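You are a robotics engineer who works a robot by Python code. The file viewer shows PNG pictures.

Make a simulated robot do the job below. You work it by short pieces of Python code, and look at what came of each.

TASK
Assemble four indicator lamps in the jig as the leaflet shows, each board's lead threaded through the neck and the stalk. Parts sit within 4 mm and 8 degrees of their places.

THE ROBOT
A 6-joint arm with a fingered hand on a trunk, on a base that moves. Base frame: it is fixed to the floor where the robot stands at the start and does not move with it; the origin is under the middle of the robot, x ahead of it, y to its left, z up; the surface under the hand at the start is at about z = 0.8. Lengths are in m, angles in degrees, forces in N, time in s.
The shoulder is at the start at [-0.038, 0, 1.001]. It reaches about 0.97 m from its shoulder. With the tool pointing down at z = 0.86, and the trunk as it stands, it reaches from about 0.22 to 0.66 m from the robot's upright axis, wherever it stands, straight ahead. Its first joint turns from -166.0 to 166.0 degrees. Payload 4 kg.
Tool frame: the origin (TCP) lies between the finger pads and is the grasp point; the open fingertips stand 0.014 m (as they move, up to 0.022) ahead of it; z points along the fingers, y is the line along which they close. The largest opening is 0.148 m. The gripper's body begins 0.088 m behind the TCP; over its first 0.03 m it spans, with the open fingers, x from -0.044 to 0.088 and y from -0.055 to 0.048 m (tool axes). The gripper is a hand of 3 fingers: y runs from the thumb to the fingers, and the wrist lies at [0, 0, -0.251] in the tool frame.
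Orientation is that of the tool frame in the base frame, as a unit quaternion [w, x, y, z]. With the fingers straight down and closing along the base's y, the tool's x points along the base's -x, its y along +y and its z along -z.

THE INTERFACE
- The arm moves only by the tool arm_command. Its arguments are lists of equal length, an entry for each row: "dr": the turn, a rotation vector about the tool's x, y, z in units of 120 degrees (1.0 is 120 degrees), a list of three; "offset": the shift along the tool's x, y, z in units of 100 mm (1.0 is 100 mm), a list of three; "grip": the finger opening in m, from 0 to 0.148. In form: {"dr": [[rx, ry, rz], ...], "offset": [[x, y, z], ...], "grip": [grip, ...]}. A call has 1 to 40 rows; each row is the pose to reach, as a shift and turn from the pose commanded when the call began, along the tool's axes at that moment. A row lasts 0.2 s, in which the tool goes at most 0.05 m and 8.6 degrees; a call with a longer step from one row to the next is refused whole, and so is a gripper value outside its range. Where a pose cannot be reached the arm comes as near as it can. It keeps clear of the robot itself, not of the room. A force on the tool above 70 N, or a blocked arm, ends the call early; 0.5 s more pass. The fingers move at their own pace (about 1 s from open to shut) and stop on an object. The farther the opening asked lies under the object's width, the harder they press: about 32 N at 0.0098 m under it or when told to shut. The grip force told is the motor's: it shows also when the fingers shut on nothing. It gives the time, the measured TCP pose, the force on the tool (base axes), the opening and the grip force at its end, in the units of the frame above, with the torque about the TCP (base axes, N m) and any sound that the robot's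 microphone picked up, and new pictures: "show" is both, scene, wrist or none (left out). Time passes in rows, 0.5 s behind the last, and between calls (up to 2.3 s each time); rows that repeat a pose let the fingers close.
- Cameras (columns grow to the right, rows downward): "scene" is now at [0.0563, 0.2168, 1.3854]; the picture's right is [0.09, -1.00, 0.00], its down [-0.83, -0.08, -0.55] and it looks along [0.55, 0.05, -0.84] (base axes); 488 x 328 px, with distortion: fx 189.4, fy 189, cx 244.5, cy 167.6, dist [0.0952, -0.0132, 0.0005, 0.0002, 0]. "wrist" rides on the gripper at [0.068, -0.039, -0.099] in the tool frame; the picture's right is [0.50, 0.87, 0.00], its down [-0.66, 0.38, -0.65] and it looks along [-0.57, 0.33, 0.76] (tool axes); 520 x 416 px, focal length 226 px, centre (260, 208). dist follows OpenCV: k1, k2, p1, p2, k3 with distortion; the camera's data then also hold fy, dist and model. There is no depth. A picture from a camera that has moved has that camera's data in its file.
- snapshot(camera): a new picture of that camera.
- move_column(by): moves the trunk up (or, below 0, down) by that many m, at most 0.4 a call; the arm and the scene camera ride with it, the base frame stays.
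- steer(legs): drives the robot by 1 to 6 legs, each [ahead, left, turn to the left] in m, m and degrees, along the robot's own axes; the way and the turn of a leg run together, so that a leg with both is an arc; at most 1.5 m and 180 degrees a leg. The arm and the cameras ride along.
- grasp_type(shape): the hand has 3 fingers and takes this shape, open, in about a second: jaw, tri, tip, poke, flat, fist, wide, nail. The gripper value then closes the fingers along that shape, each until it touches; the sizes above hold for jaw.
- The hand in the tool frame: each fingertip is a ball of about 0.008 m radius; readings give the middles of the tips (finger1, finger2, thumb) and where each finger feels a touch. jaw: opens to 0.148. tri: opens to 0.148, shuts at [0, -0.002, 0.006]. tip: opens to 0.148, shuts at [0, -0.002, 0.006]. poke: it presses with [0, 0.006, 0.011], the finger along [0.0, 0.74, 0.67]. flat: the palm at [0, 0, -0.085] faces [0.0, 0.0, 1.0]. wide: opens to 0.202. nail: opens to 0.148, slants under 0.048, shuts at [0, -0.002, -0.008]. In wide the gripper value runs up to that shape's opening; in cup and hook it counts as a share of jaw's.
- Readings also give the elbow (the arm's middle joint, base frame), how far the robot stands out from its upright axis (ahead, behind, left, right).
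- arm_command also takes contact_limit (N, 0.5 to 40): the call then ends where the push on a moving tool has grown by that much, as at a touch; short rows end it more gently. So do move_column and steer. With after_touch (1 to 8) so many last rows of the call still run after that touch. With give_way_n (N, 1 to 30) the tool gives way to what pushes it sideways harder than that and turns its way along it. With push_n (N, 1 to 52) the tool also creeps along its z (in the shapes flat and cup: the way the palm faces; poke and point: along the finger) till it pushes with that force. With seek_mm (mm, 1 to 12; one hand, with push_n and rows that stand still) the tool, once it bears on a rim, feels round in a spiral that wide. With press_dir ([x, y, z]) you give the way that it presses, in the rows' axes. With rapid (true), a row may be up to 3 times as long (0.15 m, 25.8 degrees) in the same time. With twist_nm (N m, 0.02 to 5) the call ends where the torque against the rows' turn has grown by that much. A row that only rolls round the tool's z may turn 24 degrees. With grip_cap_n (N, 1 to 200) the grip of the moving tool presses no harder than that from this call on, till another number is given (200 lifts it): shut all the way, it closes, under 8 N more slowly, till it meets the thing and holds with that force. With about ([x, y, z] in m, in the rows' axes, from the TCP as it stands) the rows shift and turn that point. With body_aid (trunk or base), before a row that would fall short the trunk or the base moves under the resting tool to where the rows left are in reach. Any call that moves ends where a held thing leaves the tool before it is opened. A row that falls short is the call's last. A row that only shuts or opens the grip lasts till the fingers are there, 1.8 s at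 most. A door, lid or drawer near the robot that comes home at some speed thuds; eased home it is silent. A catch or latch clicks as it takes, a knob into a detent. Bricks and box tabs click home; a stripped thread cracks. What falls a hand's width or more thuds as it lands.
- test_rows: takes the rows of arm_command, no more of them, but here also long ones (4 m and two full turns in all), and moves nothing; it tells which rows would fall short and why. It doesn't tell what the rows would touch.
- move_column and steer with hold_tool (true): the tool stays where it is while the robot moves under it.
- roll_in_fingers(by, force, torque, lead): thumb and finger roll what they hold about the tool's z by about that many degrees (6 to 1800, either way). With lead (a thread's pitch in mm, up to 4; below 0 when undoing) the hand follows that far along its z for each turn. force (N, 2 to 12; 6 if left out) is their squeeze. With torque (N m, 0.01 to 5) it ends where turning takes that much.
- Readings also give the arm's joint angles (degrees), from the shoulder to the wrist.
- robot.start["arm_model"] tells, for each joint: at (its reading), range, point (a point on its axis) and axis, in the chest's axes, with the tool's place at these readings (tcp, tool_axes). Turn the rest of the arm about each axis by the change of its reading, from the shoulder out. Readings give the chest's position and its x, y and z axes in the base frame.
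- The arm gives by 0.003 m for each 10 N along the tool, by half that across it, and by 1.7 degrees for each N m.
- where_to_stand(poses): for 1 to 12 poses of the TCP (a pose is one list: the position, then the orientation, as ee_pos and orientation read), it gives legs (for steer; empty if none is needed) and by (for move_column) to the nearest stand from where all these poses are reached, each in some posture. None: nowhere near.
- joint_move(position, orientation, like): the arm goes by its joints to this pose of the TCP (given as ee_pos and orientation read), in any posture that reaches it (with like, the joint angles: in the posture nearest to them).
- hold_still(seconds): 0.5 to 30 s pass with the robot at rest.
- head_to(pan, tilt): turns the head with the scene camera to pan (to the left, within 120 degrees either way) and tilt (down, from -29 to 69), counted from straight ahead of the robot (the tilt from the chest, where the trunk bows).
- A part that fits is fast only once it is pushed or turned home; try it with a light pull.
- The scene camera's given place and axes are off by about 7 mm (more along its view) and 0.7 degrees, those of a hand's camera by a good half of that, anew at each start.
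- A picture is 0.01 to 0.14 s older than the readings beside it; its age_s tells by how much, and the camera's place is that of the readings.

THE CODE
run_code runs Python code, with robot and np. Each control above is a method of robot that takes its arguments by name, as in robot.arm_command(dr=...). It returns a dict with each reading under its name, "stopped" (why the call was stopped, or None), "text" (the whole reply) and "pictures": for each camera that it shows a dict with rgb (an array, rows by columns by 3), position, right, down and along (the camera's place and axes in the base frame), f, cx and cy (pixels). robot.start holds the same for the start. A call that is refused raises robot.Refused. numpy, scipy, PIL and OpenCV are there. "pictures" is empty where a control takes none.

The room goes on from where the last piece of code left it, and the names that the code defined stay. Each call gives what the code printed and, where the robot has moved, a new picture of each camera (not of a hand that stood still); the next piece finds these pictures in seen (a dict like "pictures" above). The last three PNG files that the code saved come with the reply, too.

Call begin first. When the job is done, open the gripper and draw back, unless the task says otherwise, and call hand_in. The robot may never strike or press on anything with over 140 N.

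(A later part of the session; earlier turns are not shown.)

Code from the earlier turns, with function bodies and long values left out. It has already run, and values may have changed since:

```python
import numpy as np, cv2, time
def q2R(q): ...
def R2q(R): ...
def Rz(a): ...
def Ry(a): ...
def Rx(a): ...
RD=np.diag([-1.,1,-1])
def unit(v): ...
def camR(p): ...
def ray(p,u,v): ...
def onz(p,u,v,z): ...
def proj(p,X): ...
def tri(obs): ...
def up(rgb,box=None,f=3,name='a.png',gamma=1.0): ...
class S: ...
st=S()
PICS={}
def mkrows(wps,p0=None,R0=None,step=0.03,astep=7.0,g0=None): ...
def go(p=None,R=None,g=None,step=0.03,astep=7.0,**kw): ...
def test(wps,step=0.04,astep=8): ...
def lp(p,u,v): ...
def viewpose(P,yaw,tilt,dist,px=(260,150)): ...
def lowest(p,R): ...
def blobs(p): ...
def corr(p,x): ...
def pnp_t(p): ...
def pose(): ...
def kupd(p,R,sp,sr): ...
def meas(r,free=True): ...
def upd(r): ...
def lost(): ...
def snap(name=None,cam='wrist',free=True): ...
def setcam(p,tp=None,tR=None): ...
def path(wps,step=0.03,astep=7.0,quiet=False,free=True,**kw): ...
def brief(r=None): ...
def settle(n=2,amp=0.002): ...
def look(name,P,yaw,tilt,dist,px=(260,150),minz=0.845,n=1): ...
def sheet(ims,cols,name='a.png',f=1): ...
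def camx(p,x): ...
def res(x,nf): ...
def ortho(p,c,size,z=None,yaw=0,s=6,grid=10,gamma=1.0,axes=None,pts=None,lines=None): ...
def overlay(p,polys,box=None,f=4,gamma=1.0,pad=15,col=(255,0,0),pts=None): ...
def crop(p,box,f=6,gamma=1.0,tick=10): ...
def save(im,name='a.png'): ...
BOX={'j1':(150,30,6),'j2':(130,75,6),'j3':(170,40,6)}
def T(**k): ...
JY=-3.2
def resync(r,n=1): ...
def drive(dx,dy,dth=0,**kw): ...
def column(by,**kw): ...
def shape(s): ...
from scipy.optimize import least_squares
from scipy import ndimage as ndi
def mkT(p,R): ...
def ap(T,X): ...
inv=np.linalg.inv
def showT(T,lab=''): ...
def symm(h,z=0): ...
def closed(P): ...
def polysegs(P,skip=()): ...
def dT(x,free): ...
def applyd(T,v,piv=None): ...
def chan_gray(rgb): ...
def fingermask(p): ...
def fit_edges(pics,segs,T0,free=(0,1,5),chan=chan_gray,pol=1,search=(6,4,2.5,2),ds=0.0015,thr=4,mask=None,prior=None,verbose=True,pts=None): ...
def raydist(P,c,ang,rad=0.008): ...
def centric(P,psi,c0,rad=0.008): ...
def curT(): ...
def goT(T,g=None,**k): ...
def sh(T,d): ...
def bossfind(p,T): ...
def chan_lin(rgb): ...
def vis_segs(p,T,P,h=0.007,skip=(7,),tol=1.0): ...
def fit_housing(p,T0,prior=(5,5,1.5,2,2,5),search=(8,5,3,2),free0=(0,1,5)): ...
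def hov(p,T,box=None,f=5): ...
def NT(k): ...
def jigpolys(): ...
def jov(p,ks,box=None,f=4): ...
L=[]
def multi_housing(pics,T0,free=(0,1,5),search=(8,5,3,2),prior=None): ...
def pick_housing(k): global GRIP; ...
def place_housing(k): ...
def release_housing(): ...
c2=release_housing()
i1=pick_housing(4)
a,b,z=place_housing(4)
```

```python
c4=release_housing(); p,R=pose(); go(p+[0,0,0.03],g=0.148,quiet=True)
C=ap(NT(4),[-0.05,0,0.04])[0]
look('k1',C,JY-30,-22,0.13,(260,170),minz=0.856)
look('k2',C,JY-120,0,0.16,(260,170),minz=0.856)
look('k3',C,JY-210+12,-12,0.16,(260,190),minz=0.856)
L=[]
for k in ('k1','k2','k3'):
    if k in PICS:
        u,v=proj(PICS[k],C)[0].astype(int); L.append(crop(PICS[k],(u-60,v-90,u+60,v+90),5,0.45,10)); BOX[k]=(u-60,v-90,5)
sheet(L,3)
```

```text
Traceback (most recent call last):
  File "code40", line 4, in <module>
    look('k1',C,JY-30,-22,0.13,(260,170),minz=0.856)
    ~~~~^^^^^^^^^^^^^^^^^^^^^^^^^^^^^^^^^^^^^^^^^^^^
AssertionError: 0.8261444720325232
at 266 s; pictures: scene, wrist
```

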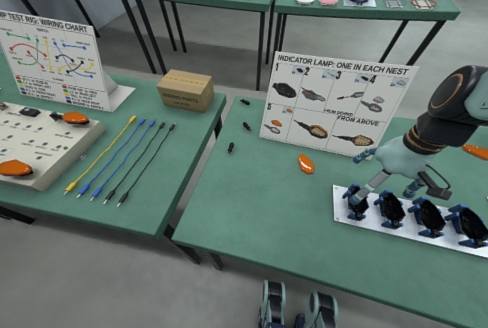

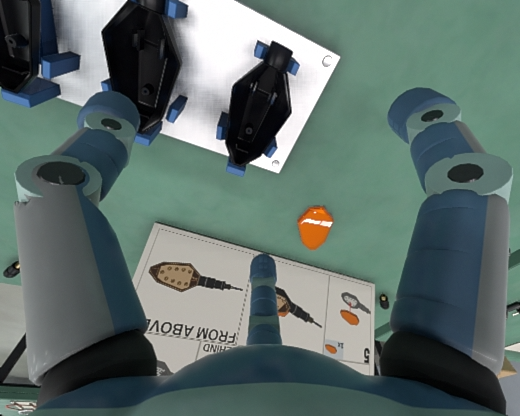

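```python
def lookmin(name,P,yaw,tilt,px=(260,170),minz=0.858,d0=0.12,n=1):
    d=d0
    while lowest(*viewpose(P,yaw,tilt,d,px))<minz+0.0005: d+=0.003
    print(name,'dist',round(d,3)); return look(name,P,yaw,tilt,d,px,minz,n)
lookmin('k1',C,JY-30,-15,(260,130))
lookmin('k2',C,JY-120,0,(260,170))
lookmin('k3',C,JY-210+12,-12,(260,170))
L=[]
for k in ('k1','k2','k3'):
    if k in PICS:
        u,v=proj(PICS[k],C)[0].astype(int); L.append(crop(PICS[k],(u-60,v-90,u+60,v+90),5,0.45,10)); BOX[k]=(u-60,v-90,5)
sheet(L,3)
```

```text
k1 dist 0.15
k2 dist 0.156
k3 dist 0.168
at 277 s; pictures: scene, wrist, a.png
```

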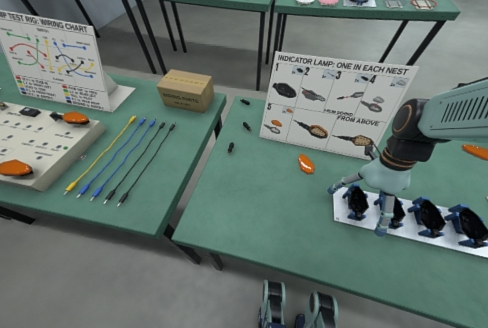

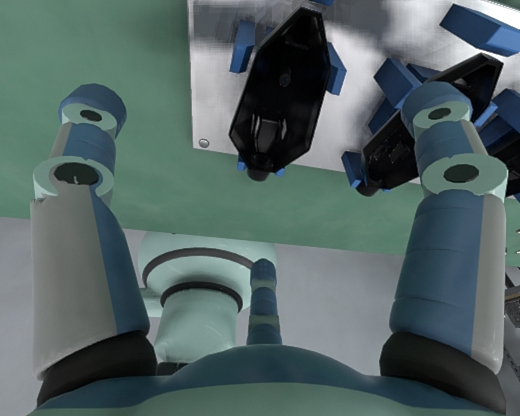

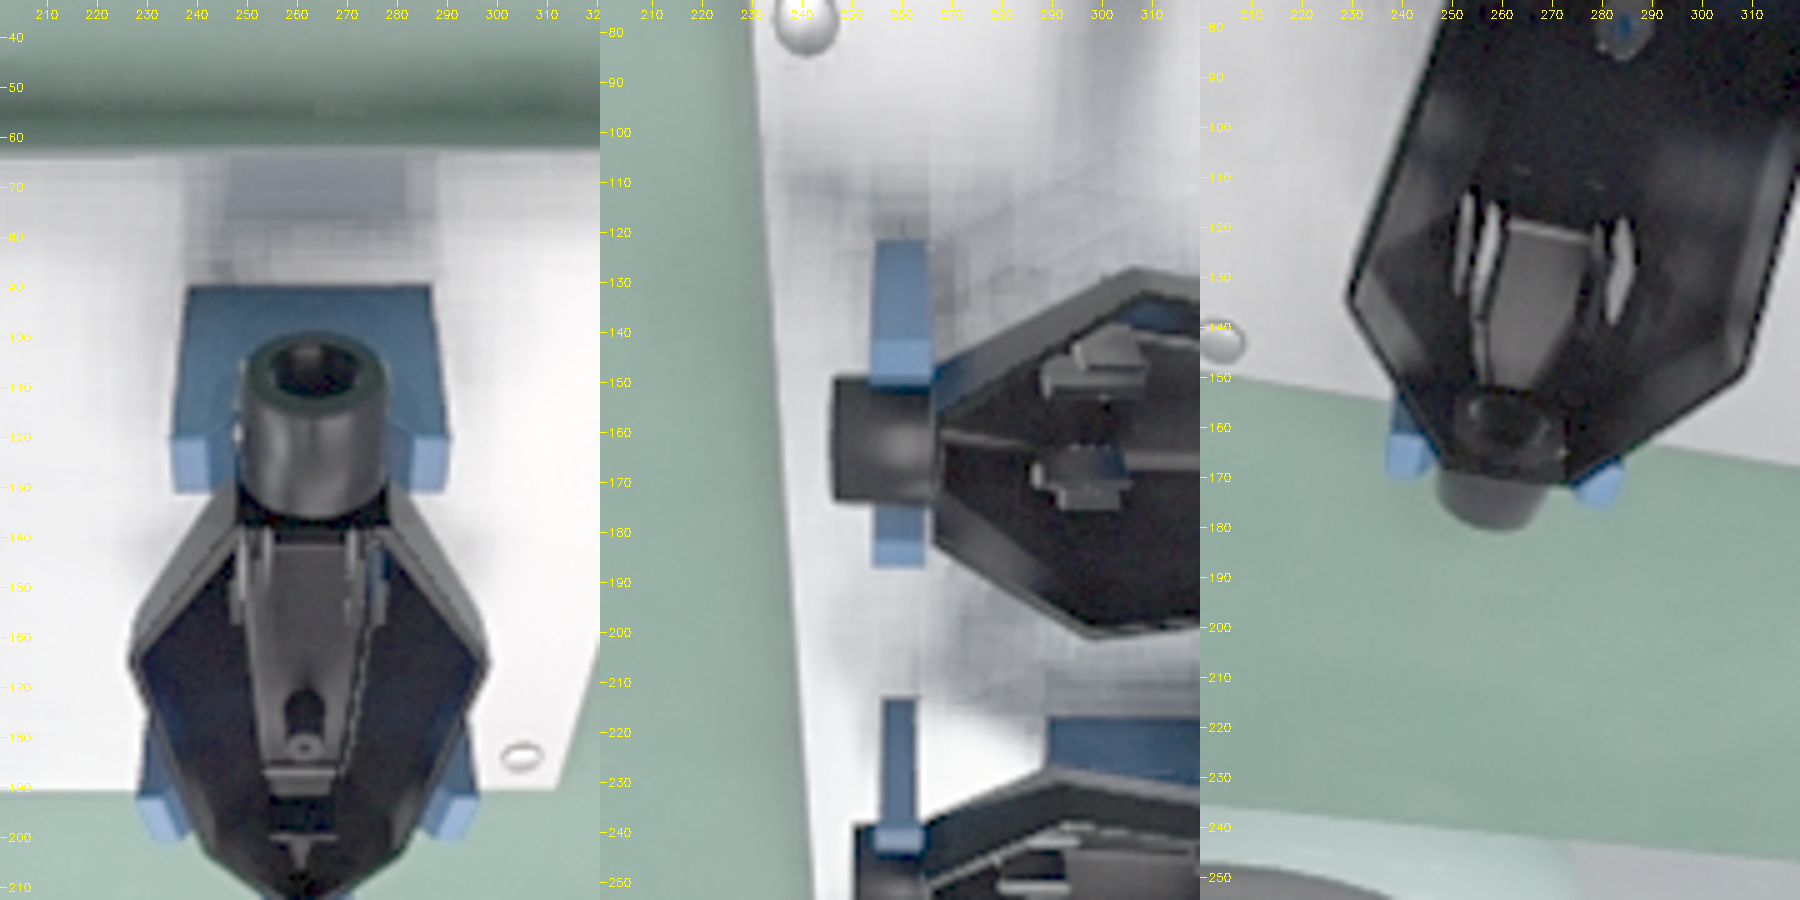

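```python
def innest(k,X): return (ap(inv(NT(k)),X)[0]*1000).round(1)
X,e=T(k1=(314,373),k2=(232,438)); print(innest(4,X),e)
X,e=T(k1=(304,748),k3=(425,22)); print('boss',innest(4,X),e)
X,e=T(k1=(128,665),k2=(497,640),k3=(545,375)); print('w-',innest(4,X),e)
X,e=T(k1=(491,665),k2=(538,290),k3=(146,298)); print('w+',innest(4,X),e)
def circ(c,r,ax='x',n=32):
    t=np.linspace(0,2*np.pi,n+1)
    return np.array(c)+(np.c_[0*t,np.cos(t),np.sin(t)] if ax=='x' else np.c_[np.cos(t),np.sin(t),0*t])*r
L=[overlay(PICS[k],[ap(NT(4),circ([x_,0,0.0378],r_)) for x_,r_ in ((-0.0595,0.009),(-0.0595,0.0053),(-0.0445,0.0053))],None,10,0.4) for k in ('k1','k2','k3')]
sheet(L,3,'b.png')
go([0.4,0.5,0.96],Rz(-33)@RD,quiet=True)
go([0.45,0.72,0.96],quiet=True)
Sx=[0.535,0.785,0.81]
lookmin('s1',Sx,-33,10,(260,130),minz=0.875)
a=PICS['s1']; save(crop(a,(160,40,360,220),5,0.6))
```

```text
[-59.7   0.9  37.7] [[0.1, -0.1], [0.1, 0.1]]
boss [ 8.6 -0.2 36.6] [[0.0, -0.0], [0.0, 0.0]]
w- [-23.  -24.5  49.1] [[0.1, 0.5], [-0.7, 0.0], [0.1, -0.5]]
w+ [-23.2  25.5  48.2] [[0.0, -0.7], [0.9, 0.6], [-0.5, 0.3]]
s1 dist 0.21
s1 would fall short: row 4 (row 4: the arm is stretched; short by 0.019 m and 1.0 degrees; the last pose is in reach with the trunk moved by 0.1 m; with body_aid the robot looks for a place from which the rows are in reach)
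fingertips at the last pose, as now bent (base frame): [[0.514, 0.858, 0.906], [0.632, 0.781, 0.885], [0.507, 0.717, 0.906]]
Traceback (most recent call last):
  File "code42", line 16, in <module>
    a=PICS['s1']; save(crop(a,(160,40,360,220),5,0.6))
      ~~~~^^^^^^
KeyError: 's1'
at 284 s; pictures: scene, wrist, b.png
```

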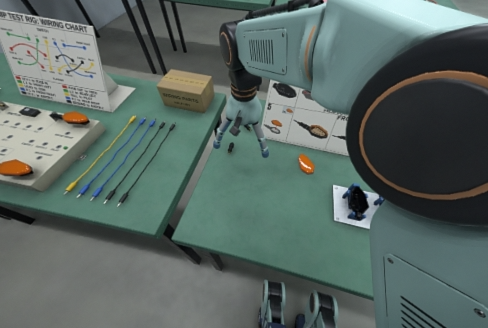

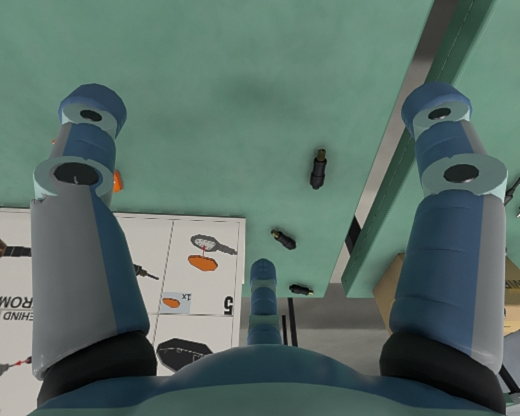

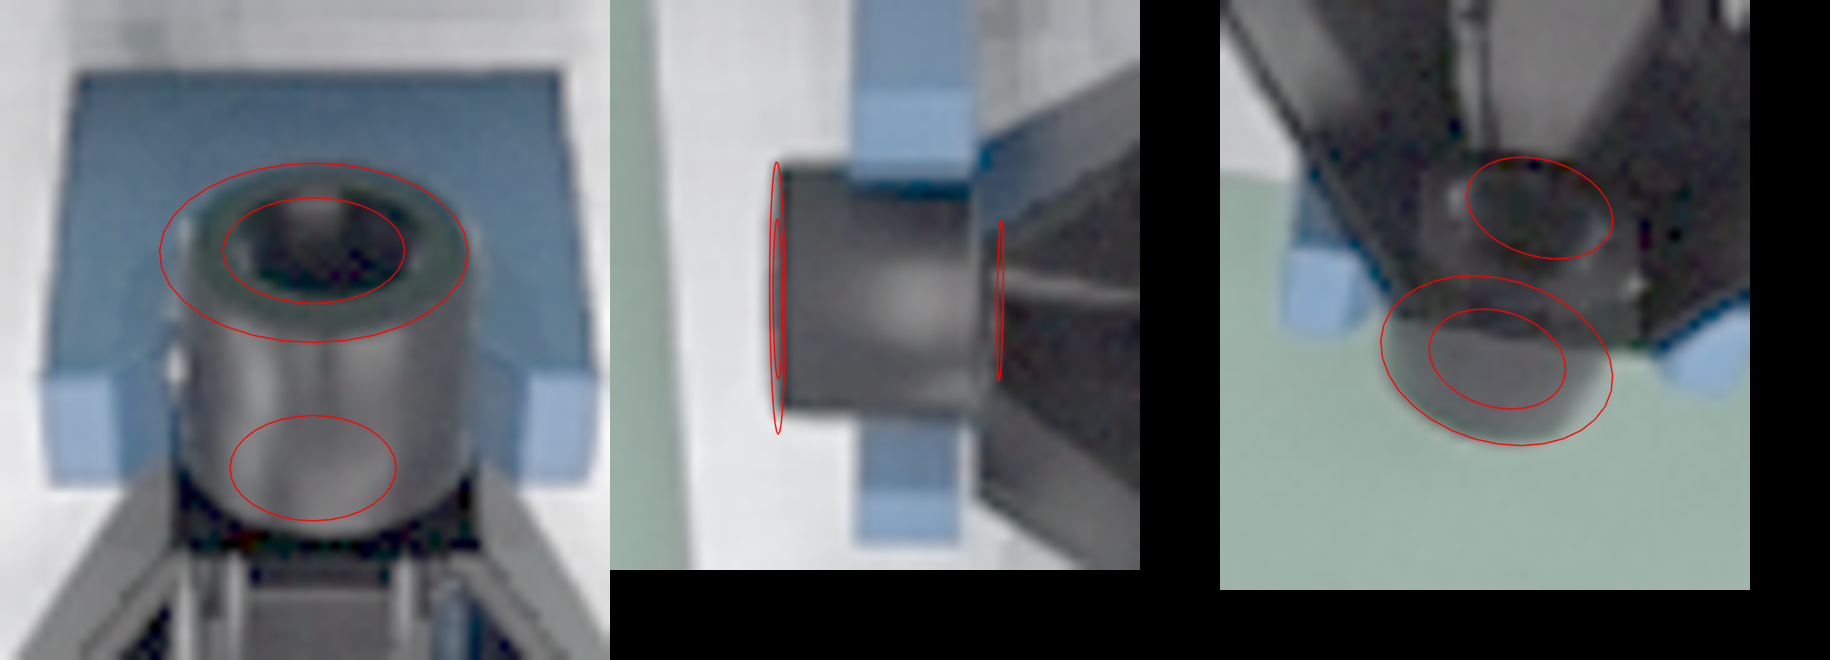

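```python
a=snap(); Sx=onz(a,318,170,0.808); print(Sx)
lookmin('s1',Sx,-33,0,(260,110),minz=0.86)
lookmin('s2',Sx,40,0,(260,130),minz=0.86)
L=[]
for k in ('s1','s2'):
    if k in PICS:
        u,v=proj(PICS[k],Sx)[0].astype(int); L.append(crop(PICS[k],(u-45,v-45,u+45,v+45),9,0.5,10)); BOX[k]=(u-45,v-45,9)
sheet(L,2)
```

```text
[0.5323 0.7881 0.808 ]
s1 dist 0.174
s2 dist 0.18
at 291 s; pictures: scene, wrist, a.png
```

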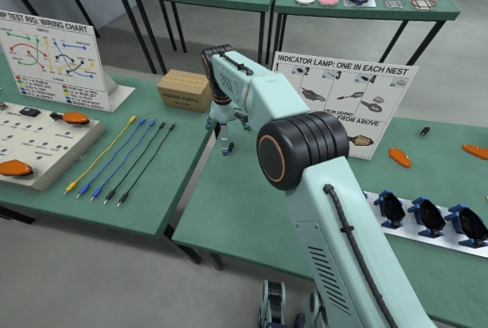

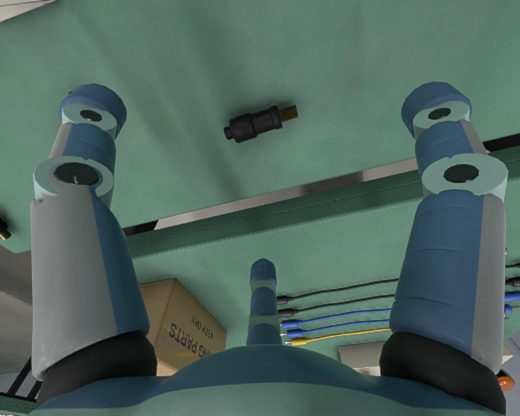

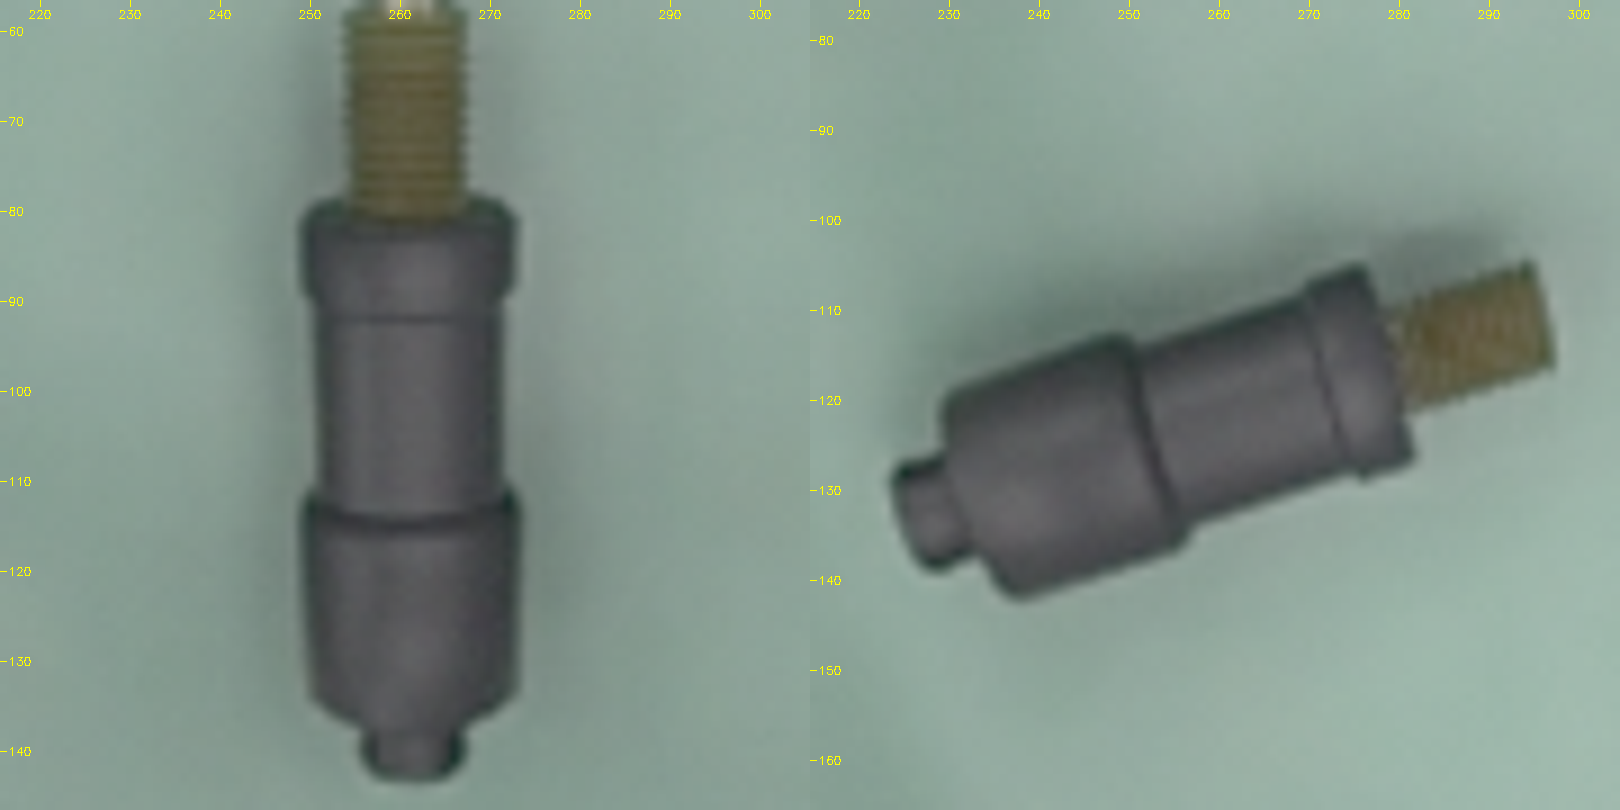

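```python
go([0.42,0.6,0.98],Rz(-33.2)@RD,quiet=True); go([0.36,0.42,0.98],quiet=True)
drive(0.0,-0.40)
B=[0.27,-0.075,0.812]
lookmin('b2',B,JY-30,25,(260,120),minz=0.85)
lookmin('b3',B,JY-120,0,(260,150),minz=0.86)
lookmin('b4',[0.25,-0.075,0.812],JY+60,0,(260,150),minz=0.86)
sheet([PICS[k] for k in ('b2','b3','b4') if k in PICS],3)
```

```text
t 299.1 est [0.3607 0.0234 0.9799] ee [0.3607, 0.0238, 0.9801] F [-0.2, -0.4, -0.9] w 0.1482 gf 0.0 stop: None
   base [-0.001, 0.028, -0.1]
b2 dist 0.213
b3 dist 0.183
b4 dist 0.183
at 313 s; pictures: scene, wrist, a.png
```

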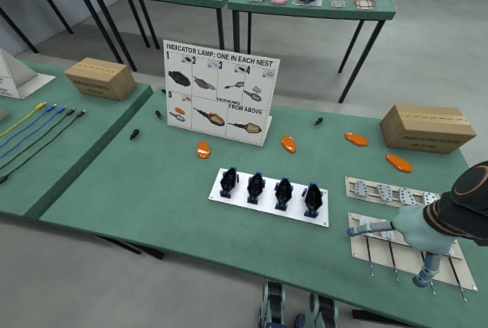

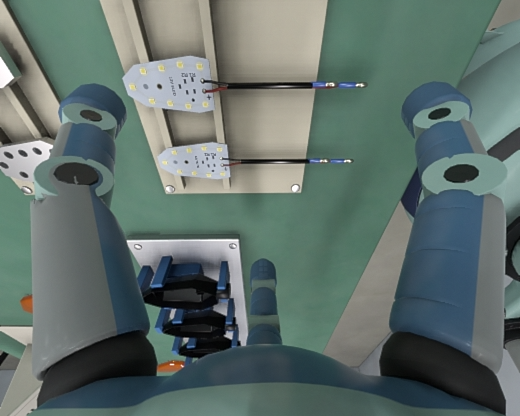

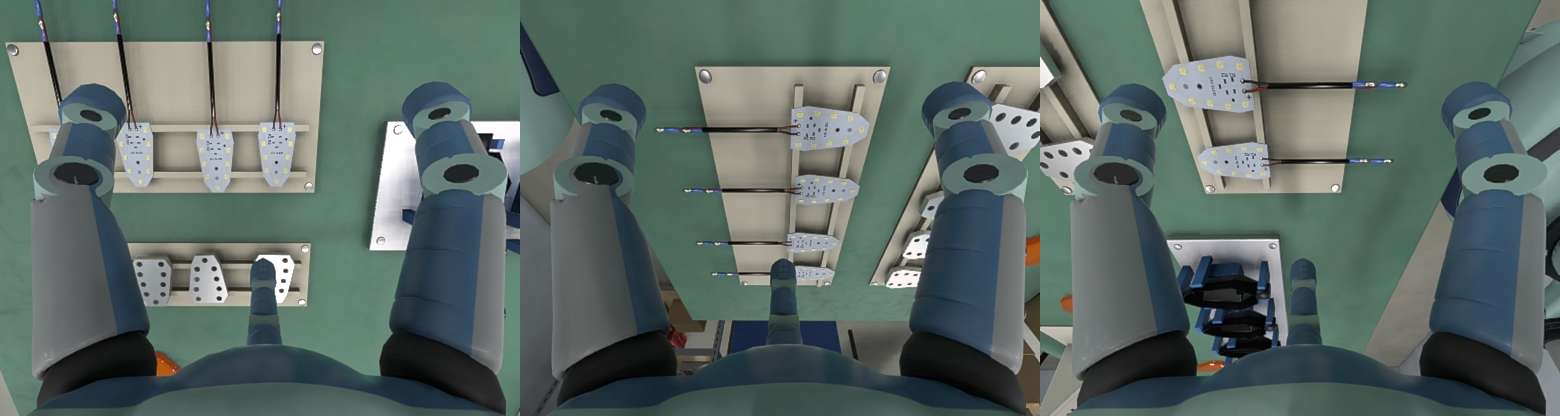

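```python
BOX.update({'b3':(125,95,8),'b4':(150,130,8),'b2':(245,0,7)})
sheet([crop(PICS['b3'],(125,95,360,165),8,0.9),crop(PICS['b4'],(150,130,385,195),8,0.9)],1,'a.png')
save(crop(PICS['b2'],(245,0,310,195),7,0.9),'b.png')
```

```text
at 313 s; pictures: a.png, b.png
```

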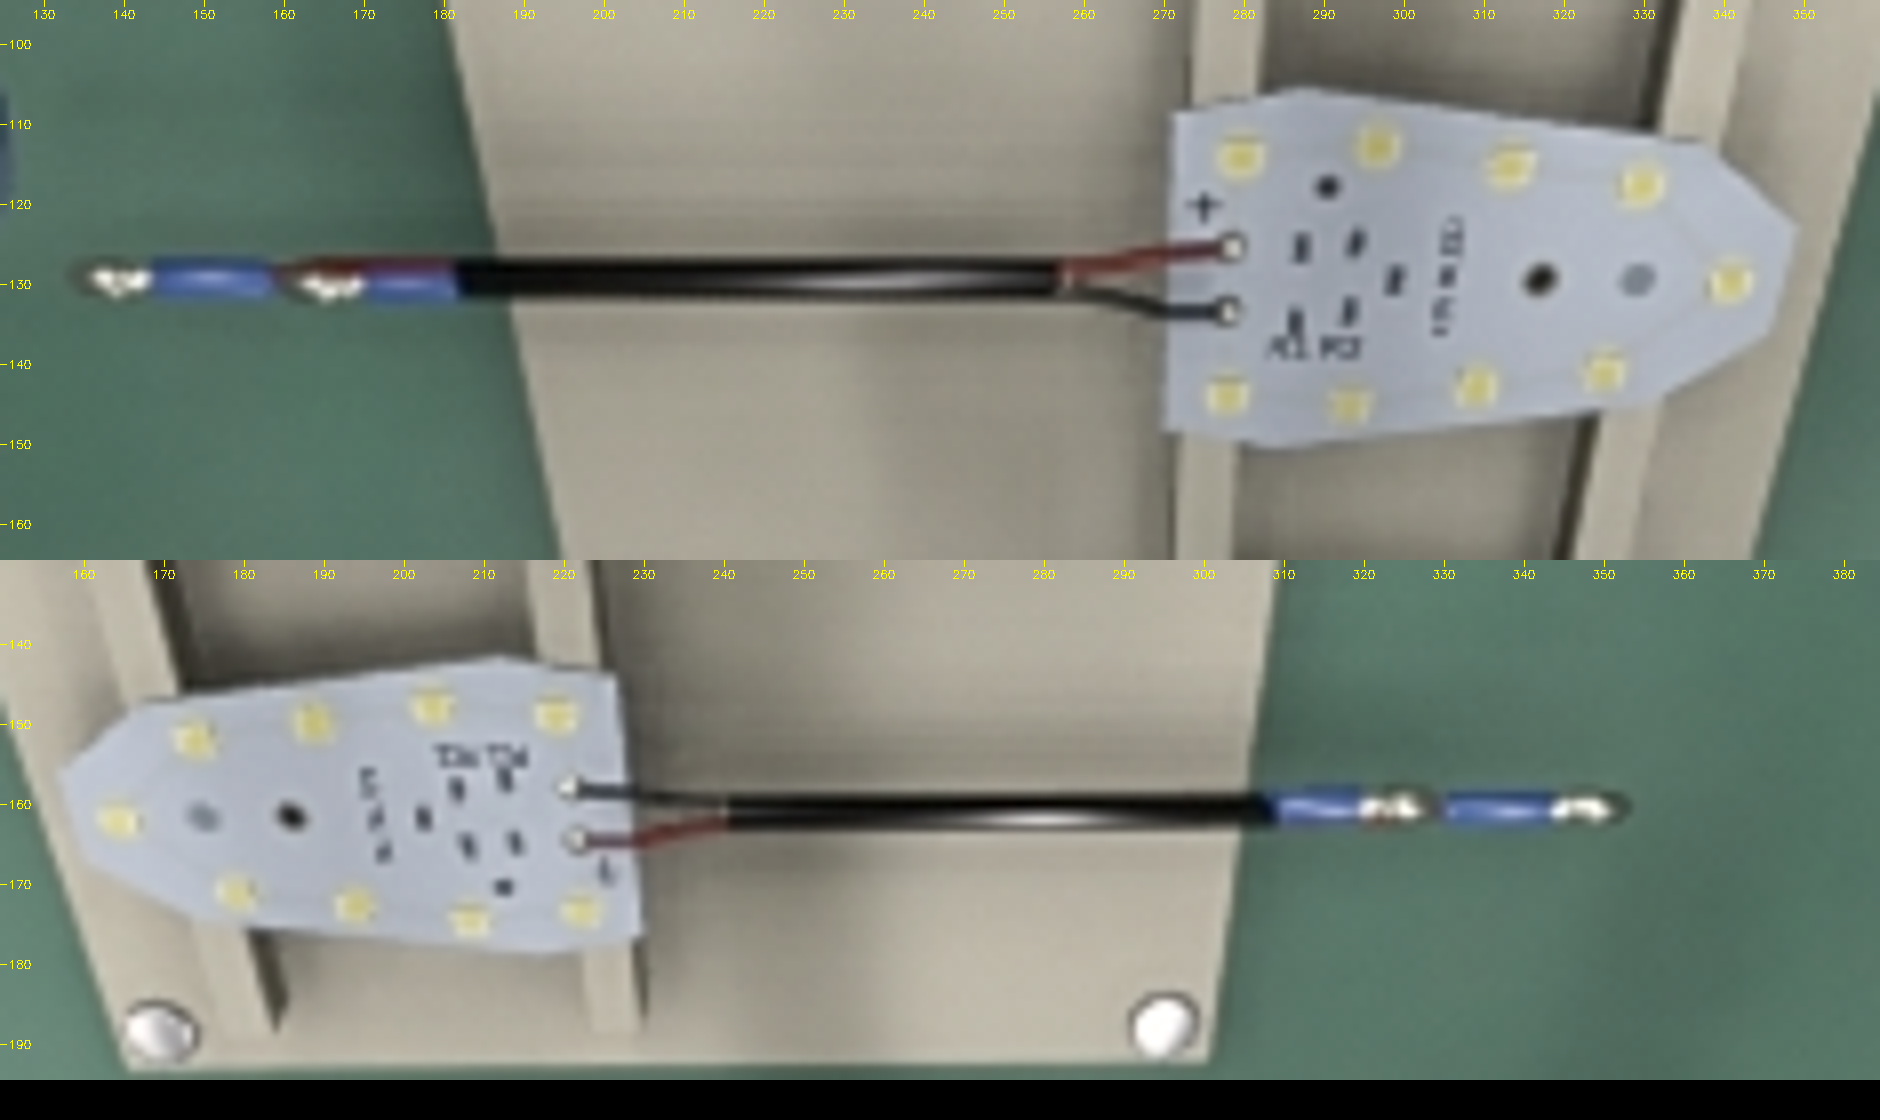

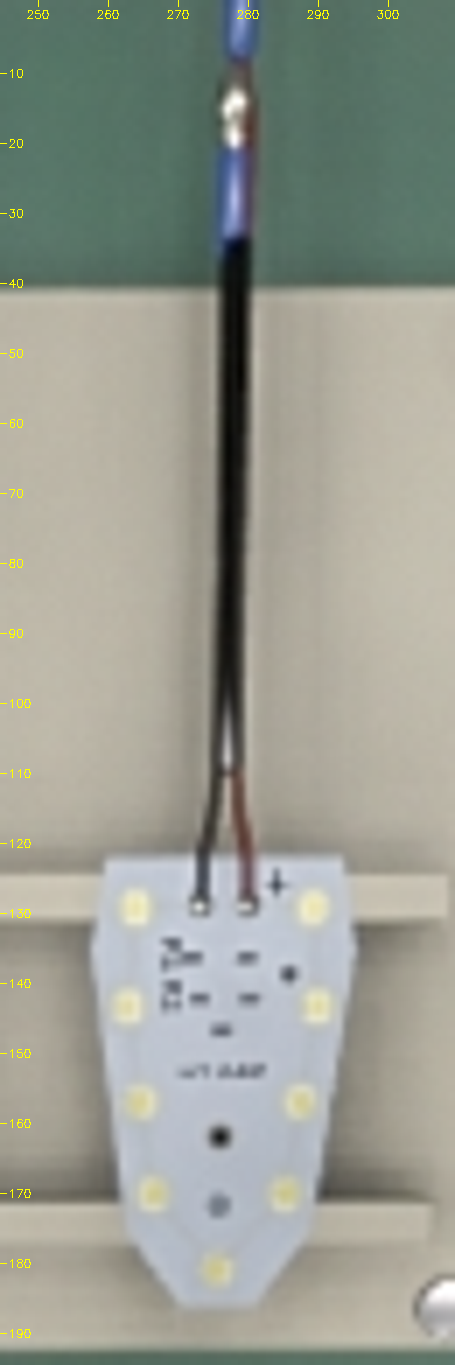

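```python
K={}
o=560
K['n+']=T(b3=(1172,113),b4=(644,934-o),b2=(344,857))
K['n-']=T(b3=(1163,428),b4=(616,676-o),b2=(106,857))
K['w+']=T(b3=(1300,86),b4=(545,955-o),b2=(358,945))
K['w-']=T(b3=(1275,449),b4=(503,655-o),b2=(90,945))
K['s+']=T(b3=(1705,144),b4=(195,922-o),b2=(314,1228))
K['s-']=T(b3=(1655,401),b4=(135,708-o),b2=(127,1230))
K['t+']=T(b3=(1800,225),b4=(85,860-o),b2=(256,1306))
K['t-']=T(b3=(1768,335),b4=(58,773-o),b2=(181,1306))
K['hole']=T(b3=(1541,280),b4=(291,816-o),b2=(220,1137))
K['gray']=T(b3=(1638,280),b4=(203,817-o),b2=(218,1205))
K['led tip']=T(b3=(1731,283),b4=(119,822-o),b2=(217,1270))
K['led n+']=T(b3=(1241,158),b4=(582,912-o),b2=(313,908))
K['led n-']=T(b3=(1227,396),b4=(556,715-o),b2=(136,908))
K['dot']=T(b3=(1327,187),b4=(504,887-o),b2=(289,974))
K['sleeve0']=T(b3=(1058,277),b4=(728,812-o),b2=(227,772))
K['sleeve1']=T(b3=(457,279),b4=(1277,810-o),b2=(235,240))
K['blue2']=T(b3=(275,280),b4=(1445,809-o),b2=(239,55))
K['blue2e']=T(b3=(152,279),b4=(1552,809-o))
K['tip']=T(b3=(70,277),b4=(1632,807-o))
K['rail']=T(b4=(586,1030-o),b2=(447,918))
K['plate']=T(b4=(1211,1062-o),b3=(np.float64(195.3-125)*8,(66.5-95)*8))
ob=(K['w+'][0]+K['w-'][0])/2; ex=unit(K['t+'][0]+K['t-'][0]-K['n+'][0]-K['n-'][0]); yb=np.degrees(np.arctan2(ex[1],ex[0])); print(ob,yb,ex)
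for k,(X,e) in K.items(): print(k,X,((X-ob)@Rz(yb)*1000).round(1),np.abs(e).max())
```

```text
[ 0.288  -0.063   0.8116] -3.0791965414115037 [ 0.9985 -0.0537  0.0043]
n+ [ 0.2781 -0.0478  0.8111] [-10.7  14.7  -0.5] 0.6
n- [ 0.2765 -0.0772  0.8116] [-10.7 -14.8  -0. ] 0.7
w+ [ 0.289  -0.0461  0.8116] [ 0.  16.9 -0. ] 0.9
w- [ 0.2871 -0.08    0.8116] [ -0.  -16.9   0. ] 0.9
s+ [ 0.3245 -0.0527  0.8121] [35.9 12.3  0.5] 1.1
s- [ 0.3235 -0.077   0.8118] [ 36.1 -12.    0.2] 1.0
t+ [ 0.3344 -0.0605  0.8114] [46.1  5.  -0.2] 0.6
t- [ 0.3335 -0.0706  0.8118] [45.8 -5.1  0.2] 0.4
hole [ 0.3116 -0.0644  0.8116] [23.7 -0.1 -0. ] 0.6
gray [ 0.3205 -0.0649  0.8116] [32.6 -0.1  0. ] 0.6
led tip [ 0.3289 -0.0653  0.8124] [41.  -0.1  0.8] 0.5
led n+ [ 0.284  -0.0517  0.8122] [-4.6 11.1  0.6] 0.6
led n- [ 0.2828 -0.0739  0.8122] [ -4.7 -11.1   0.7] 0.7
dot [ 0.2917 -0.0548  0.8116] [3.3 8.4 0. ] 0.6
sleeve0 [ 0.2674 -0.0618  0.8112] [-20.6   0.1  -0.4] 0.8
sleeve1 [ 0.2119 -0.0588  0.8117] [-76.2   0.1   0.1] 0.8
blue2 [ 0.195  -0.0579  0.8119] [-93.2   0.1   0.3] 1.3
blue2e [ 0.1843 -0.0572  0.8117] [-103.9    0.3    0.1] 0.8
tip [ 0.1763 -0.0567  0.8113] [-111.9    0.3   -0.3] 0.5
rail [ 0.2863 -0.0349  0.8103] [-3.2 28.  -1.3] 0.9
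plate [ 0.2218 -0.0208  0.8006] [-68.4  38.6 -11. ] 9.9
at 313 s; pictures: none, as the robot has not moved
```

```python
BRD=symm([(-10.8,14.9),(0,17.0),(36,12.3),(46,5.0)])
def nearest(P,q):
    best=None
    for a,b in polysegs(P):
        a=a[:2];b=b[:2];t=np.clip((q-a)@(b-a)/((b-a)@(b-a)),0,1); c=a+t*(b-a); d=np.linalg.norm(q-c)
        if best is None or d<best[0]: best=(d,c)
    return best[1]
def graspinfo(P,psi,c0,rad=0.0065):
    c_,r_,B_=centric(P,psi,c0,rad); C=np.array([nearest(P,b) for b in B_]); N=(B_-C); ang=np.degrees(np.arctan2(N[:,1],N[:,0]))
    off=(ang-(np.array([30,150,270])+psi)+180)%360-180
    return c_,r_,B_,C,off
for psi in range(-30,31,5):
    c_,r_,B_,C,off=graspinfo(BRD,psi,[20,3])
    print(psi,(c_*1e3).round(1),round(r_*1e3,1),(B_*1e3).round(0).tolist(),off.round(0))
# plate height
p3=PICS['b3'];p4=PICS['b4'];p2=PICS['b2']
sheet([crop(p3,(160,55,380,100),6),crop(p4,(150,170,320,205),6),crop(p2,(280,30,340,200),4)],1)
```

```text
-30 [27.6 -0. ] 24.9 [[52.0, -0.0], [15.0, 22.0], [15.0, -22.0]] [  0. -37.  37.]
-25 [27.6  1.3] 25.0 [[52.0, 4.0], [13.0, 22.0], [17.0, -21.0]] [ -5. -42.  32.]
-20 [27.2  2.7] 25.4 [[52.0, 7.0], [11.0, 22.0], [18.0, -21.0]] [  9. -47.  27.]
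-15 [23.   4.2] 26.6 [[49.0, 11.0], [4.0, 23.0], [16.0, -21.0]] [ 39. -52.  22.]
-10 [17.8  5.3] 27.5 [[44.0, 15.0], [-3.0, 23.0], [13.0, -22.0]] [ 34. -39.  17.]
-5 [14.2  5.9] 28.0 [[40.0, 18.0], [-9.0, 22.0], [12.0, -22.0]] [ 31. -44.  12.]
0 [8.5 5.4] 27.8 [[33.0, 19.0], [-16.0, 19.0], [9.0, -22.0]] [ 53. -13.   7.]
5 [7.1 4.4] 26.8 [[29.0, 20.0], [-17.0, 16.0], [9.0, -22.0]] [48. 18.  2.]
10 [7.  3.4] 25.9 [[27.0, 20.0], [-17.0, 12.0], [12.0, -22.0]] [43. 20. -3.]
15 [7.  2.5] 25.2 [[25.0, 20.0], [-17.0, 9.0], [14.0, -22.0]] [38. 15. -8.]
20 [7.  1.7] 24.7 [[23.0, 21.0], [-17.0, 6.0], [15.0, -22.0]] [ 33.  10. -13.]
25 [7.  0.8] 24.4 [[21.0, 21.0], [-17.0, 3.0], [17.0, -21.0]] [ 28.   5. -18.]
30 [ 7. -0.] 24.3 [[19.0, 21.0], [-17.0, -0.0], [19.0, -21.0]] [ 23.   0. -23.]
at 313 s; pictures: none, as the robot has not moved
```

```python
lib8=r'''
def ledchan(p):
    c=p['rgb'].astype(np.float32); return cv2.GaussianBlur((c[...,0]+c[...,1])/2-c[...,2],(0,0),0.7)
def centroid_plane(p,img,T,X,rad=0.003,sign=1,it=4,s=0.00025):
    """centroid of a blob in the model plane about X; returns model point, pixel, contrast"""
    X=np.array(X,float); g=np.arange(-rad,rad+1e-9,s); A,B=np.meshgrid(g,g); m=A**2+B**2<=rad**2; A=A[m];B=B[m]; rim=A**2+B**2>(0.82*rad)**2
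    for i in range(it):
        uv=proj(p,ap(T,X+np.c_[A,B,0*A])); v=sign*ndi.map_coordinates(img,[uv[:,1],uv[:,0]],order=1,mode='nearest')
        bg=np.median(v[rim]); c=np.percentile(v,97)-bg; w=np.clip((v-bg)/max(c,1e-6)-0.3,0,0.5)
        if w.sum()<=0: return X,proj(p,ap(T,X))[0],0
        X=X+np.array([(w*A).sum(),(w*B).sum(),0])/w.sum()
    return X,proj(p,ap(T,X))[0],c
'''
open('lib8.py','w').write(lib8); exec(lib8)
TB=mkT(ob,Rz(yb))
L0=np.array([(-4.65,11.1),(-4.65,-11.1),(7.5,12),(7.5,-12),(19.5,10.6),(19.5,-10.6),(31.5,9.1),(31.5,-9.1),(41,0)])
L0=np.c_[L0,np.full(9,0.7)]*1e-3
acc=[]
for k in ('b2','b3','b4'):
    im=ledchan(PICS[k]); r_=[centroid_plane(PICS[k],im,TB,X) for X in L0]; acc.append([x[0] for x in r_]); print(k,[(x[0][:2]*1e3).round(1).tolist() for x in r_],[int(x[2]) for x in r_])
sheet([crop(PICS['b3'],(160,55,380,100),6),crop(PICS['b4'],(150,170,320,205),6),crop(PICS['b2'],(280,30,340,60),6)],1)
save(ortho(PICS['b1'] if False else PICS['b2'],[0.29,-0.16,0.8116],(140,280),s=4),'b.png')
```

```text
b2 [[-5.2, 11.2], [-5.2, -11.0], [6.7, 12.2], [6.7, -12.1], [18.7, 10.4], [18.7, -10.4], [30.4, 8.8], [30.4, -8.7], [40.5, -0.1]] [41, 42, 38, 37, 41, 42, 40, 40, 41]
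b3 [[-4.6, 11.3], [-4.6, -11.0], [7.3, 12.2], [7.2, -12.0], [19.2, 10.5], [19.2, -10.1], [31.1, 8.8], [31.1, -8.6], [41.0, 0.0]] [54, 45, 51, 37, 52, 49, 56, 46, 53]
b4 [[-4.1, 10.8], [-4.2, -11.3], [7.7, 11.8], [7.6, -12.3], [19.4, 10.0], [19.4, -10.7], [31.4, 8.5], [31.3, -9.0], [41.3, -0.2]] [40, 48, 36, 48, 43, 51, 38, 48, 43]
at 313 s; pictures: a.png, b.png
```

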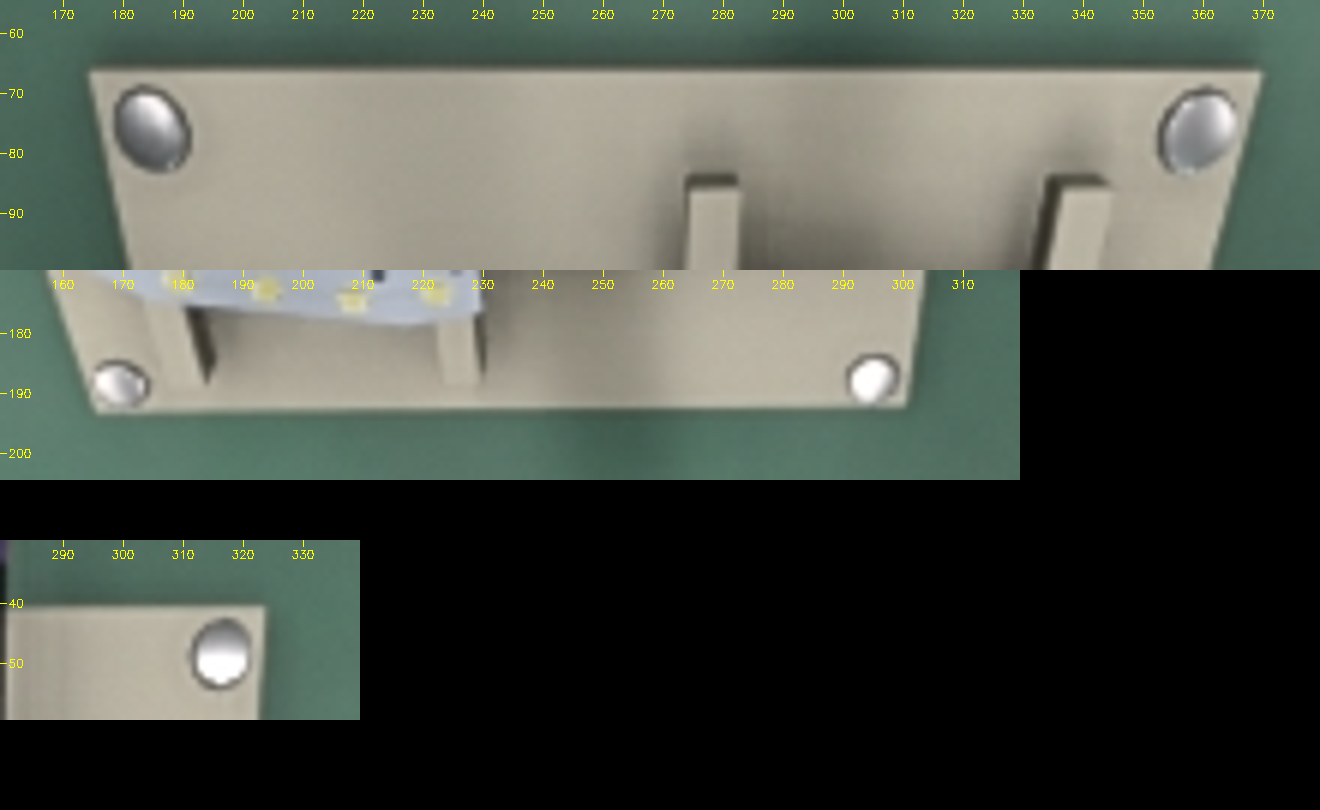

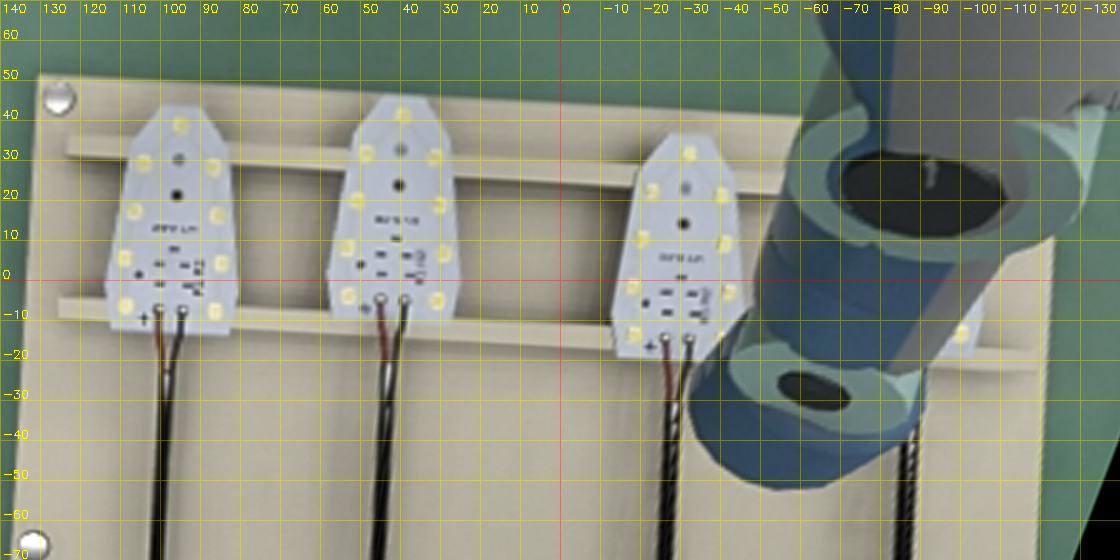

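```python
LEDS=np.array([(-4.7,11.1),(-4.7,-11.1),(7.2,12.1),(7.2,-12.1),(19.1,10.4),(19.1,-10.4),(30.95,8.75),(30.95,-8.75),(40.95,0)]); LEDS=np.c_[LEDS,np.full(9,0.7)]*1e-3
X,e=tri([(PICS['b3'],160+88/6-.5,55+70/6-.5),(PICS['b4'],150+906/6-.5,170+136/6-.5),(PICS['b2'],280+266/6-.5,30+65/6-.5)]); print('plate corner',X,e)
def touch_down(x,y,z0,z1,R,g,lim=2.0):
    go([x,y,z0+0.04],R,g,quiet=True); go([x,y,z0],quiet=True); snap(); settle(1)
    r=go([x,y,z1],step=0.001,contact_limit=lim); print('tips',r['fingertips'])
    F=robot.hold_still(seconds=1.0); print(F['mean force'] if 'mean force' in F else F['contact_force'])
    p,Rr=pose(); go(p+[0,0,0.004],quiet=True); lost(); settle(3); print('contact TCP z',pose()[0][2]-0.004)
go([0.26,-0.02,0.9],Rz(JY+60)@RD,quiet=True)
touch_down(0.27,0.005,0.822,0.808,Rz(JY+60)@RD,0.012)
```

```text
plate corner [ 0.2153 -0.0203  0.8024] [[0.1, 0.2], [0.7, 0.2], [-0.2, 1.0]]
t 319.8 est [0.2692 0.0049 0.8137] ee [0.2692, 0.0049, 0.8138] F [0.1, 0.9, 0.3] w 0.0124 gf 0.0 stop: stopped in row 10: the force on the tool changed by as much as was asked; the commanded pose now lies on the row's line, as far along as the tool got
   > touch: [[0.0116, 0.0054, 0.0148], -, -]
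   > stopped in row 10: the force on the tool changed by as much as was asked; the commanded pose now lies on the row's line, as far along as the tool got
tips [[0.012, 0.0071, 0.006], [-0.0124, 0.0061, 0.005], [-0.0003, -0.014, 0.0065]]
[0.02, -0.06, 0.32]
contact TCP z 0.8148690069636058
at 325 s; pictures: scene, wrist
```

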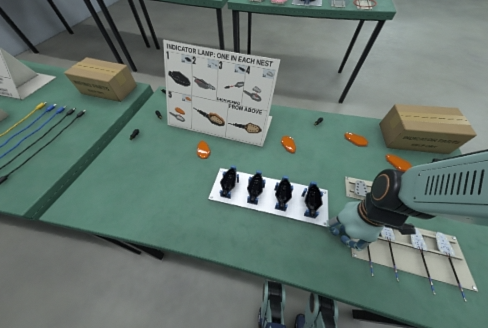

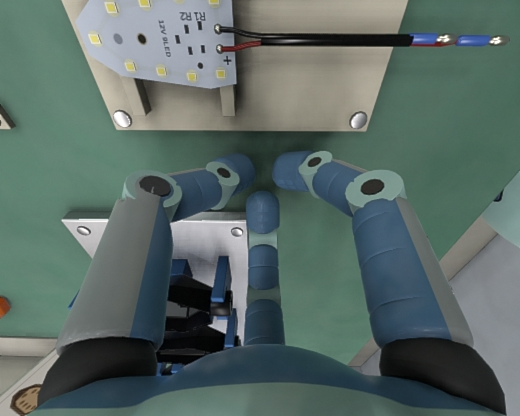

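```python
def lead_pts(p,T,xs,half=0.006,fm=None):
    """centre of the dark sleeve across the lead at model x"""
    out=[]; g=p['rgb'].astype(np.float32).mean(2)
    for x_ in xs:
        u=proj(p,ap(T,[[x_,0,-0.0002],[x_-0.001,0,-0.0002]])); t=u[1]-u[0]; sc_=np.linalg.norm(t); t/=sc_; n=np.array([t[1],-t[0]])
        w=max(6,half*225.8/np.linalg.norm(ap(T,[x_,0,0])[0]-p['position'])); ss=np.arange(-w,w,0.1)
        Q=u[0]+ss[:,None]*n
        if Q.min()<1 or Q[:,0].max()>g.shape[1]-2 or Q[:,1].max()>g.shape[0]-2: continue
        if fm is not None and fm[Q[:,1].round().astype(int),Q[:,0].round().astype(int)].mean()>0.1: continue
        v=np.mean([ndi.map_coordinates(g,[(Q+t*d)[:,1],(Q+t*d)[:,0]],order=1) for d in (-1,0,1)],0)
        lo=v.min(); a_,b_=np.median(v[:12]),np.median(v[-12:])
        if min(a_,b_)-lo<25 or lo>50: continue
        i=np.where(v<(a_+lo)/2)[0]; j=np.where(v<(b_+lo)/2)[0]
        wd=(ss[j[-1]]-ss[i[0]])*np.linalg.norm(ap(T,[x_,0,0])[0]-p['position'])/225.8
        if 0.0022<wd<0.0062: out.append((x_,u[0]+n*(ss[i[0]]+ss[j[-1]])/2,n))
    return out
def board_obs(p,T,lead=True,rad=0.003):
    im=ledchan(p); O=[]
    for X in LEDS:
        X2,uv,c=centroid_plane(p,im,T,X,rad)
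        if c>22 and np.linalg.norm(X2-X)<0.004 and 2<uv[0]<517 and 2<uv[1]<413:
            col=p['rgb'][int(round(uv[1])),int(round(uv[0]))].astype(int)
            if col[0]>col[2]+8 and col[0]>90: O.append((X,uv))
    Lp=lead_pts(p,T,np.arange(-0.024,-0.075,-0.003),fm=fingermask(p)) if lead else []
    return O,Lp
def fit_board(pics,T0,free=range(6),prior=None,lead=True,it=3,verbose=True):
    v=np.zeros(len(free))
    for i in range(it):
        T=applyd(T0,dT(v,free)); D=[(p,)+board_obs(p,T,lead and i>0) for p in pics]
        def f(x):
            T=applyd(T0,dT(x,free)); r=[]
            for p,O,Lp in D:
                if O: r.append((proj(p,ap(T,[o[0] for o in O]))-np.array([o[1] for o in O])).ravel())
                if Lp: r.append(((proj(p,ap(T,[[l[0],0,-0.0002] for l in Lp]))-np.array([l[1] for l in Lp]))*np.array([l[2] for l in Lp])).sum(1)*0.6)
            if prior is not None: r.append(0.15*x/np.array(prior))
            return np.concatenate(r)
        sol=least_squares(f,v,loss='cauchy',f_scale=1.5 if i==0 else 0.4); v=sol.x
    if verbose: print('board fit',v.round(2),'leds',[len(d[1]) for d in D],'lead',[len(d[2]) for d in D],'rms',np.sqrt((sol.fun**2).mean()).round(2))
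    return applyd(T0,dT(v,free))
LEAD=np.array([[-0.0108,0,0],[-0.112,0,-0.0002]])
def bov(p,T,box=None,f=4,extra=[]): return overlay(p,[ap(T,closed(BRD)),ap(T,LEAD[1]),ap(T,[-0.076,0,0]),ap(T,[-0.05,0,0]),ap(T,[-0.0206,0,0])]+[ap(T,x) for x in LEDS]+extra,box,f,0.8)
a=snap('b5'); showT(fit_board([a],TB)); showT(fit_board([PICS['b2'],PICS['b3'],PICS['b4']],TB))
BS={1:fit_board([a,PICS['b2'],PICS['b3'],PICS['b4']],TB,free=(0,1,5))}
for k,(x_,y_) in {2:(0.2905,-0.1185),3:(0.281,-0.190)}.items():
    BS[k]=fit_board([PICS['b2'],PICS['b3']],mkT([x_,y_,0.8116],Rz(-3.2)),free=(0,1,5))
for k in BS: showT(BS[k])
GB=mkT([0.0276,0,0.0053],Rz(90)@RD)   # tool in board frame: thumb on the tip
go(pose()[0]+[0,0,0.06],quiet=True)
Tg=BS[1]@GB; print(test([(Tg[:3,3]+[0,0,0.06],Tg[:3,:3],None),(Tg[:3,3],None,None)]))
goT(sh(Tg,[0,0,0.06]),0.048,quiet=True); goT(sh(Tg,[0,0,0.025])); snap(); settle(1); a=snap('b6')
T1=fit_board([a],BS[1],free=(0,1,5)); showT(T1); save(bov(a,T1,(130,80,470,280),4)); print(st.r['fingertips'],st.r['joint angles'])
```

```text
board fit [ 0.38  0.55 -0.07 -0.21  0.43 -0.13] leds [6] lead [15] rms 0.1
 pos [288.4 -62.5 811.5] ypr [-3.21  0.41 -0.23]
board fit [ 0.23  0.01 -0.26 -0.05  0.13 -0.13] leds [9, 9, 9] lead [16, 17, 13] rms 0.28
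 pos [288.2 -63.  811.3] ypr [-3.21  0.13 -0.06]
board fit [ 0.15  0.17 -0.17] leds [6, 9, 9, 9] lead [14, 16, 17, 13] rms 0.46
board fit [-0.27  0.05  0.08] leds [9, 7] lead [15, 15] rms 0.22
board fit [-0.66  0.42  0.16] leds [8, 0] lead [16, 14] rms 0.15
 pos [288.2 -62.9 811.6] ypr [-3.25  0.    0.  ]
 pos [ 290.2 -118.4  811.6] ypr [-3.12  0.    0.  ]
 pos [ 280.3 -189.6  811.6] ypr [-3.04  0.    0.  ]
would fall short: row 3, 4, 5, 6 (row 3: joint 6 at its end (1 is at the shoulder); short by 0.023 m and 8.0 degrees; another posture of the arm reaches the last pose; with body_aid the robot looks for a place from which the rows are in reach)
fingertips at the last pose, as now bent (base frame): [[0.308, -0.076, 0.811], [0.309, -0.052, 0.812], [0.33, -0.065, 0.811]]
t 326.4 est [ 0.2937 -0.0288  0.8782] ee [0.2931, -0.0279, 0.8782] F [0.5, -0.3, 0.2] w 0.0488 gf 0.0 stop: None
   > out of reach, approached as far as the arm can: row 3 (row 3: joint 6 at its end (1 is at the shoulder); short by 0.01 m and 3.0 degrees)
t 327.0 est [ 0.2958 -0.0289  0.8756] ee [0.2953, -0.028, 0.8765] F [0.2, 0.8, 0.5] w 0.0488 gf 0.3 stop: None
   > out of reach, approached as far as the arm can: row 1 (row 1: joint 6 at its end (1 is at the shoulder); short by 0.016 m and 4.0 degrees)
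board fit [0.19 0.39 0.07] leds [9] lead [17] rms 0.08
 pos [288.3 -62.5 811.6] ypr [-3.18  0.    0.  ]
[[0.0282, 0.0157, 0.0063], [-0.028, 0.0158, 0.0047], [0.0007, -0.0324, 0.0062]] [9.6, -3.8, 0.0, 132.9, 1.3, 39.5, -172.4]
at 328 s; pictures: scene, wrist, a.png
```

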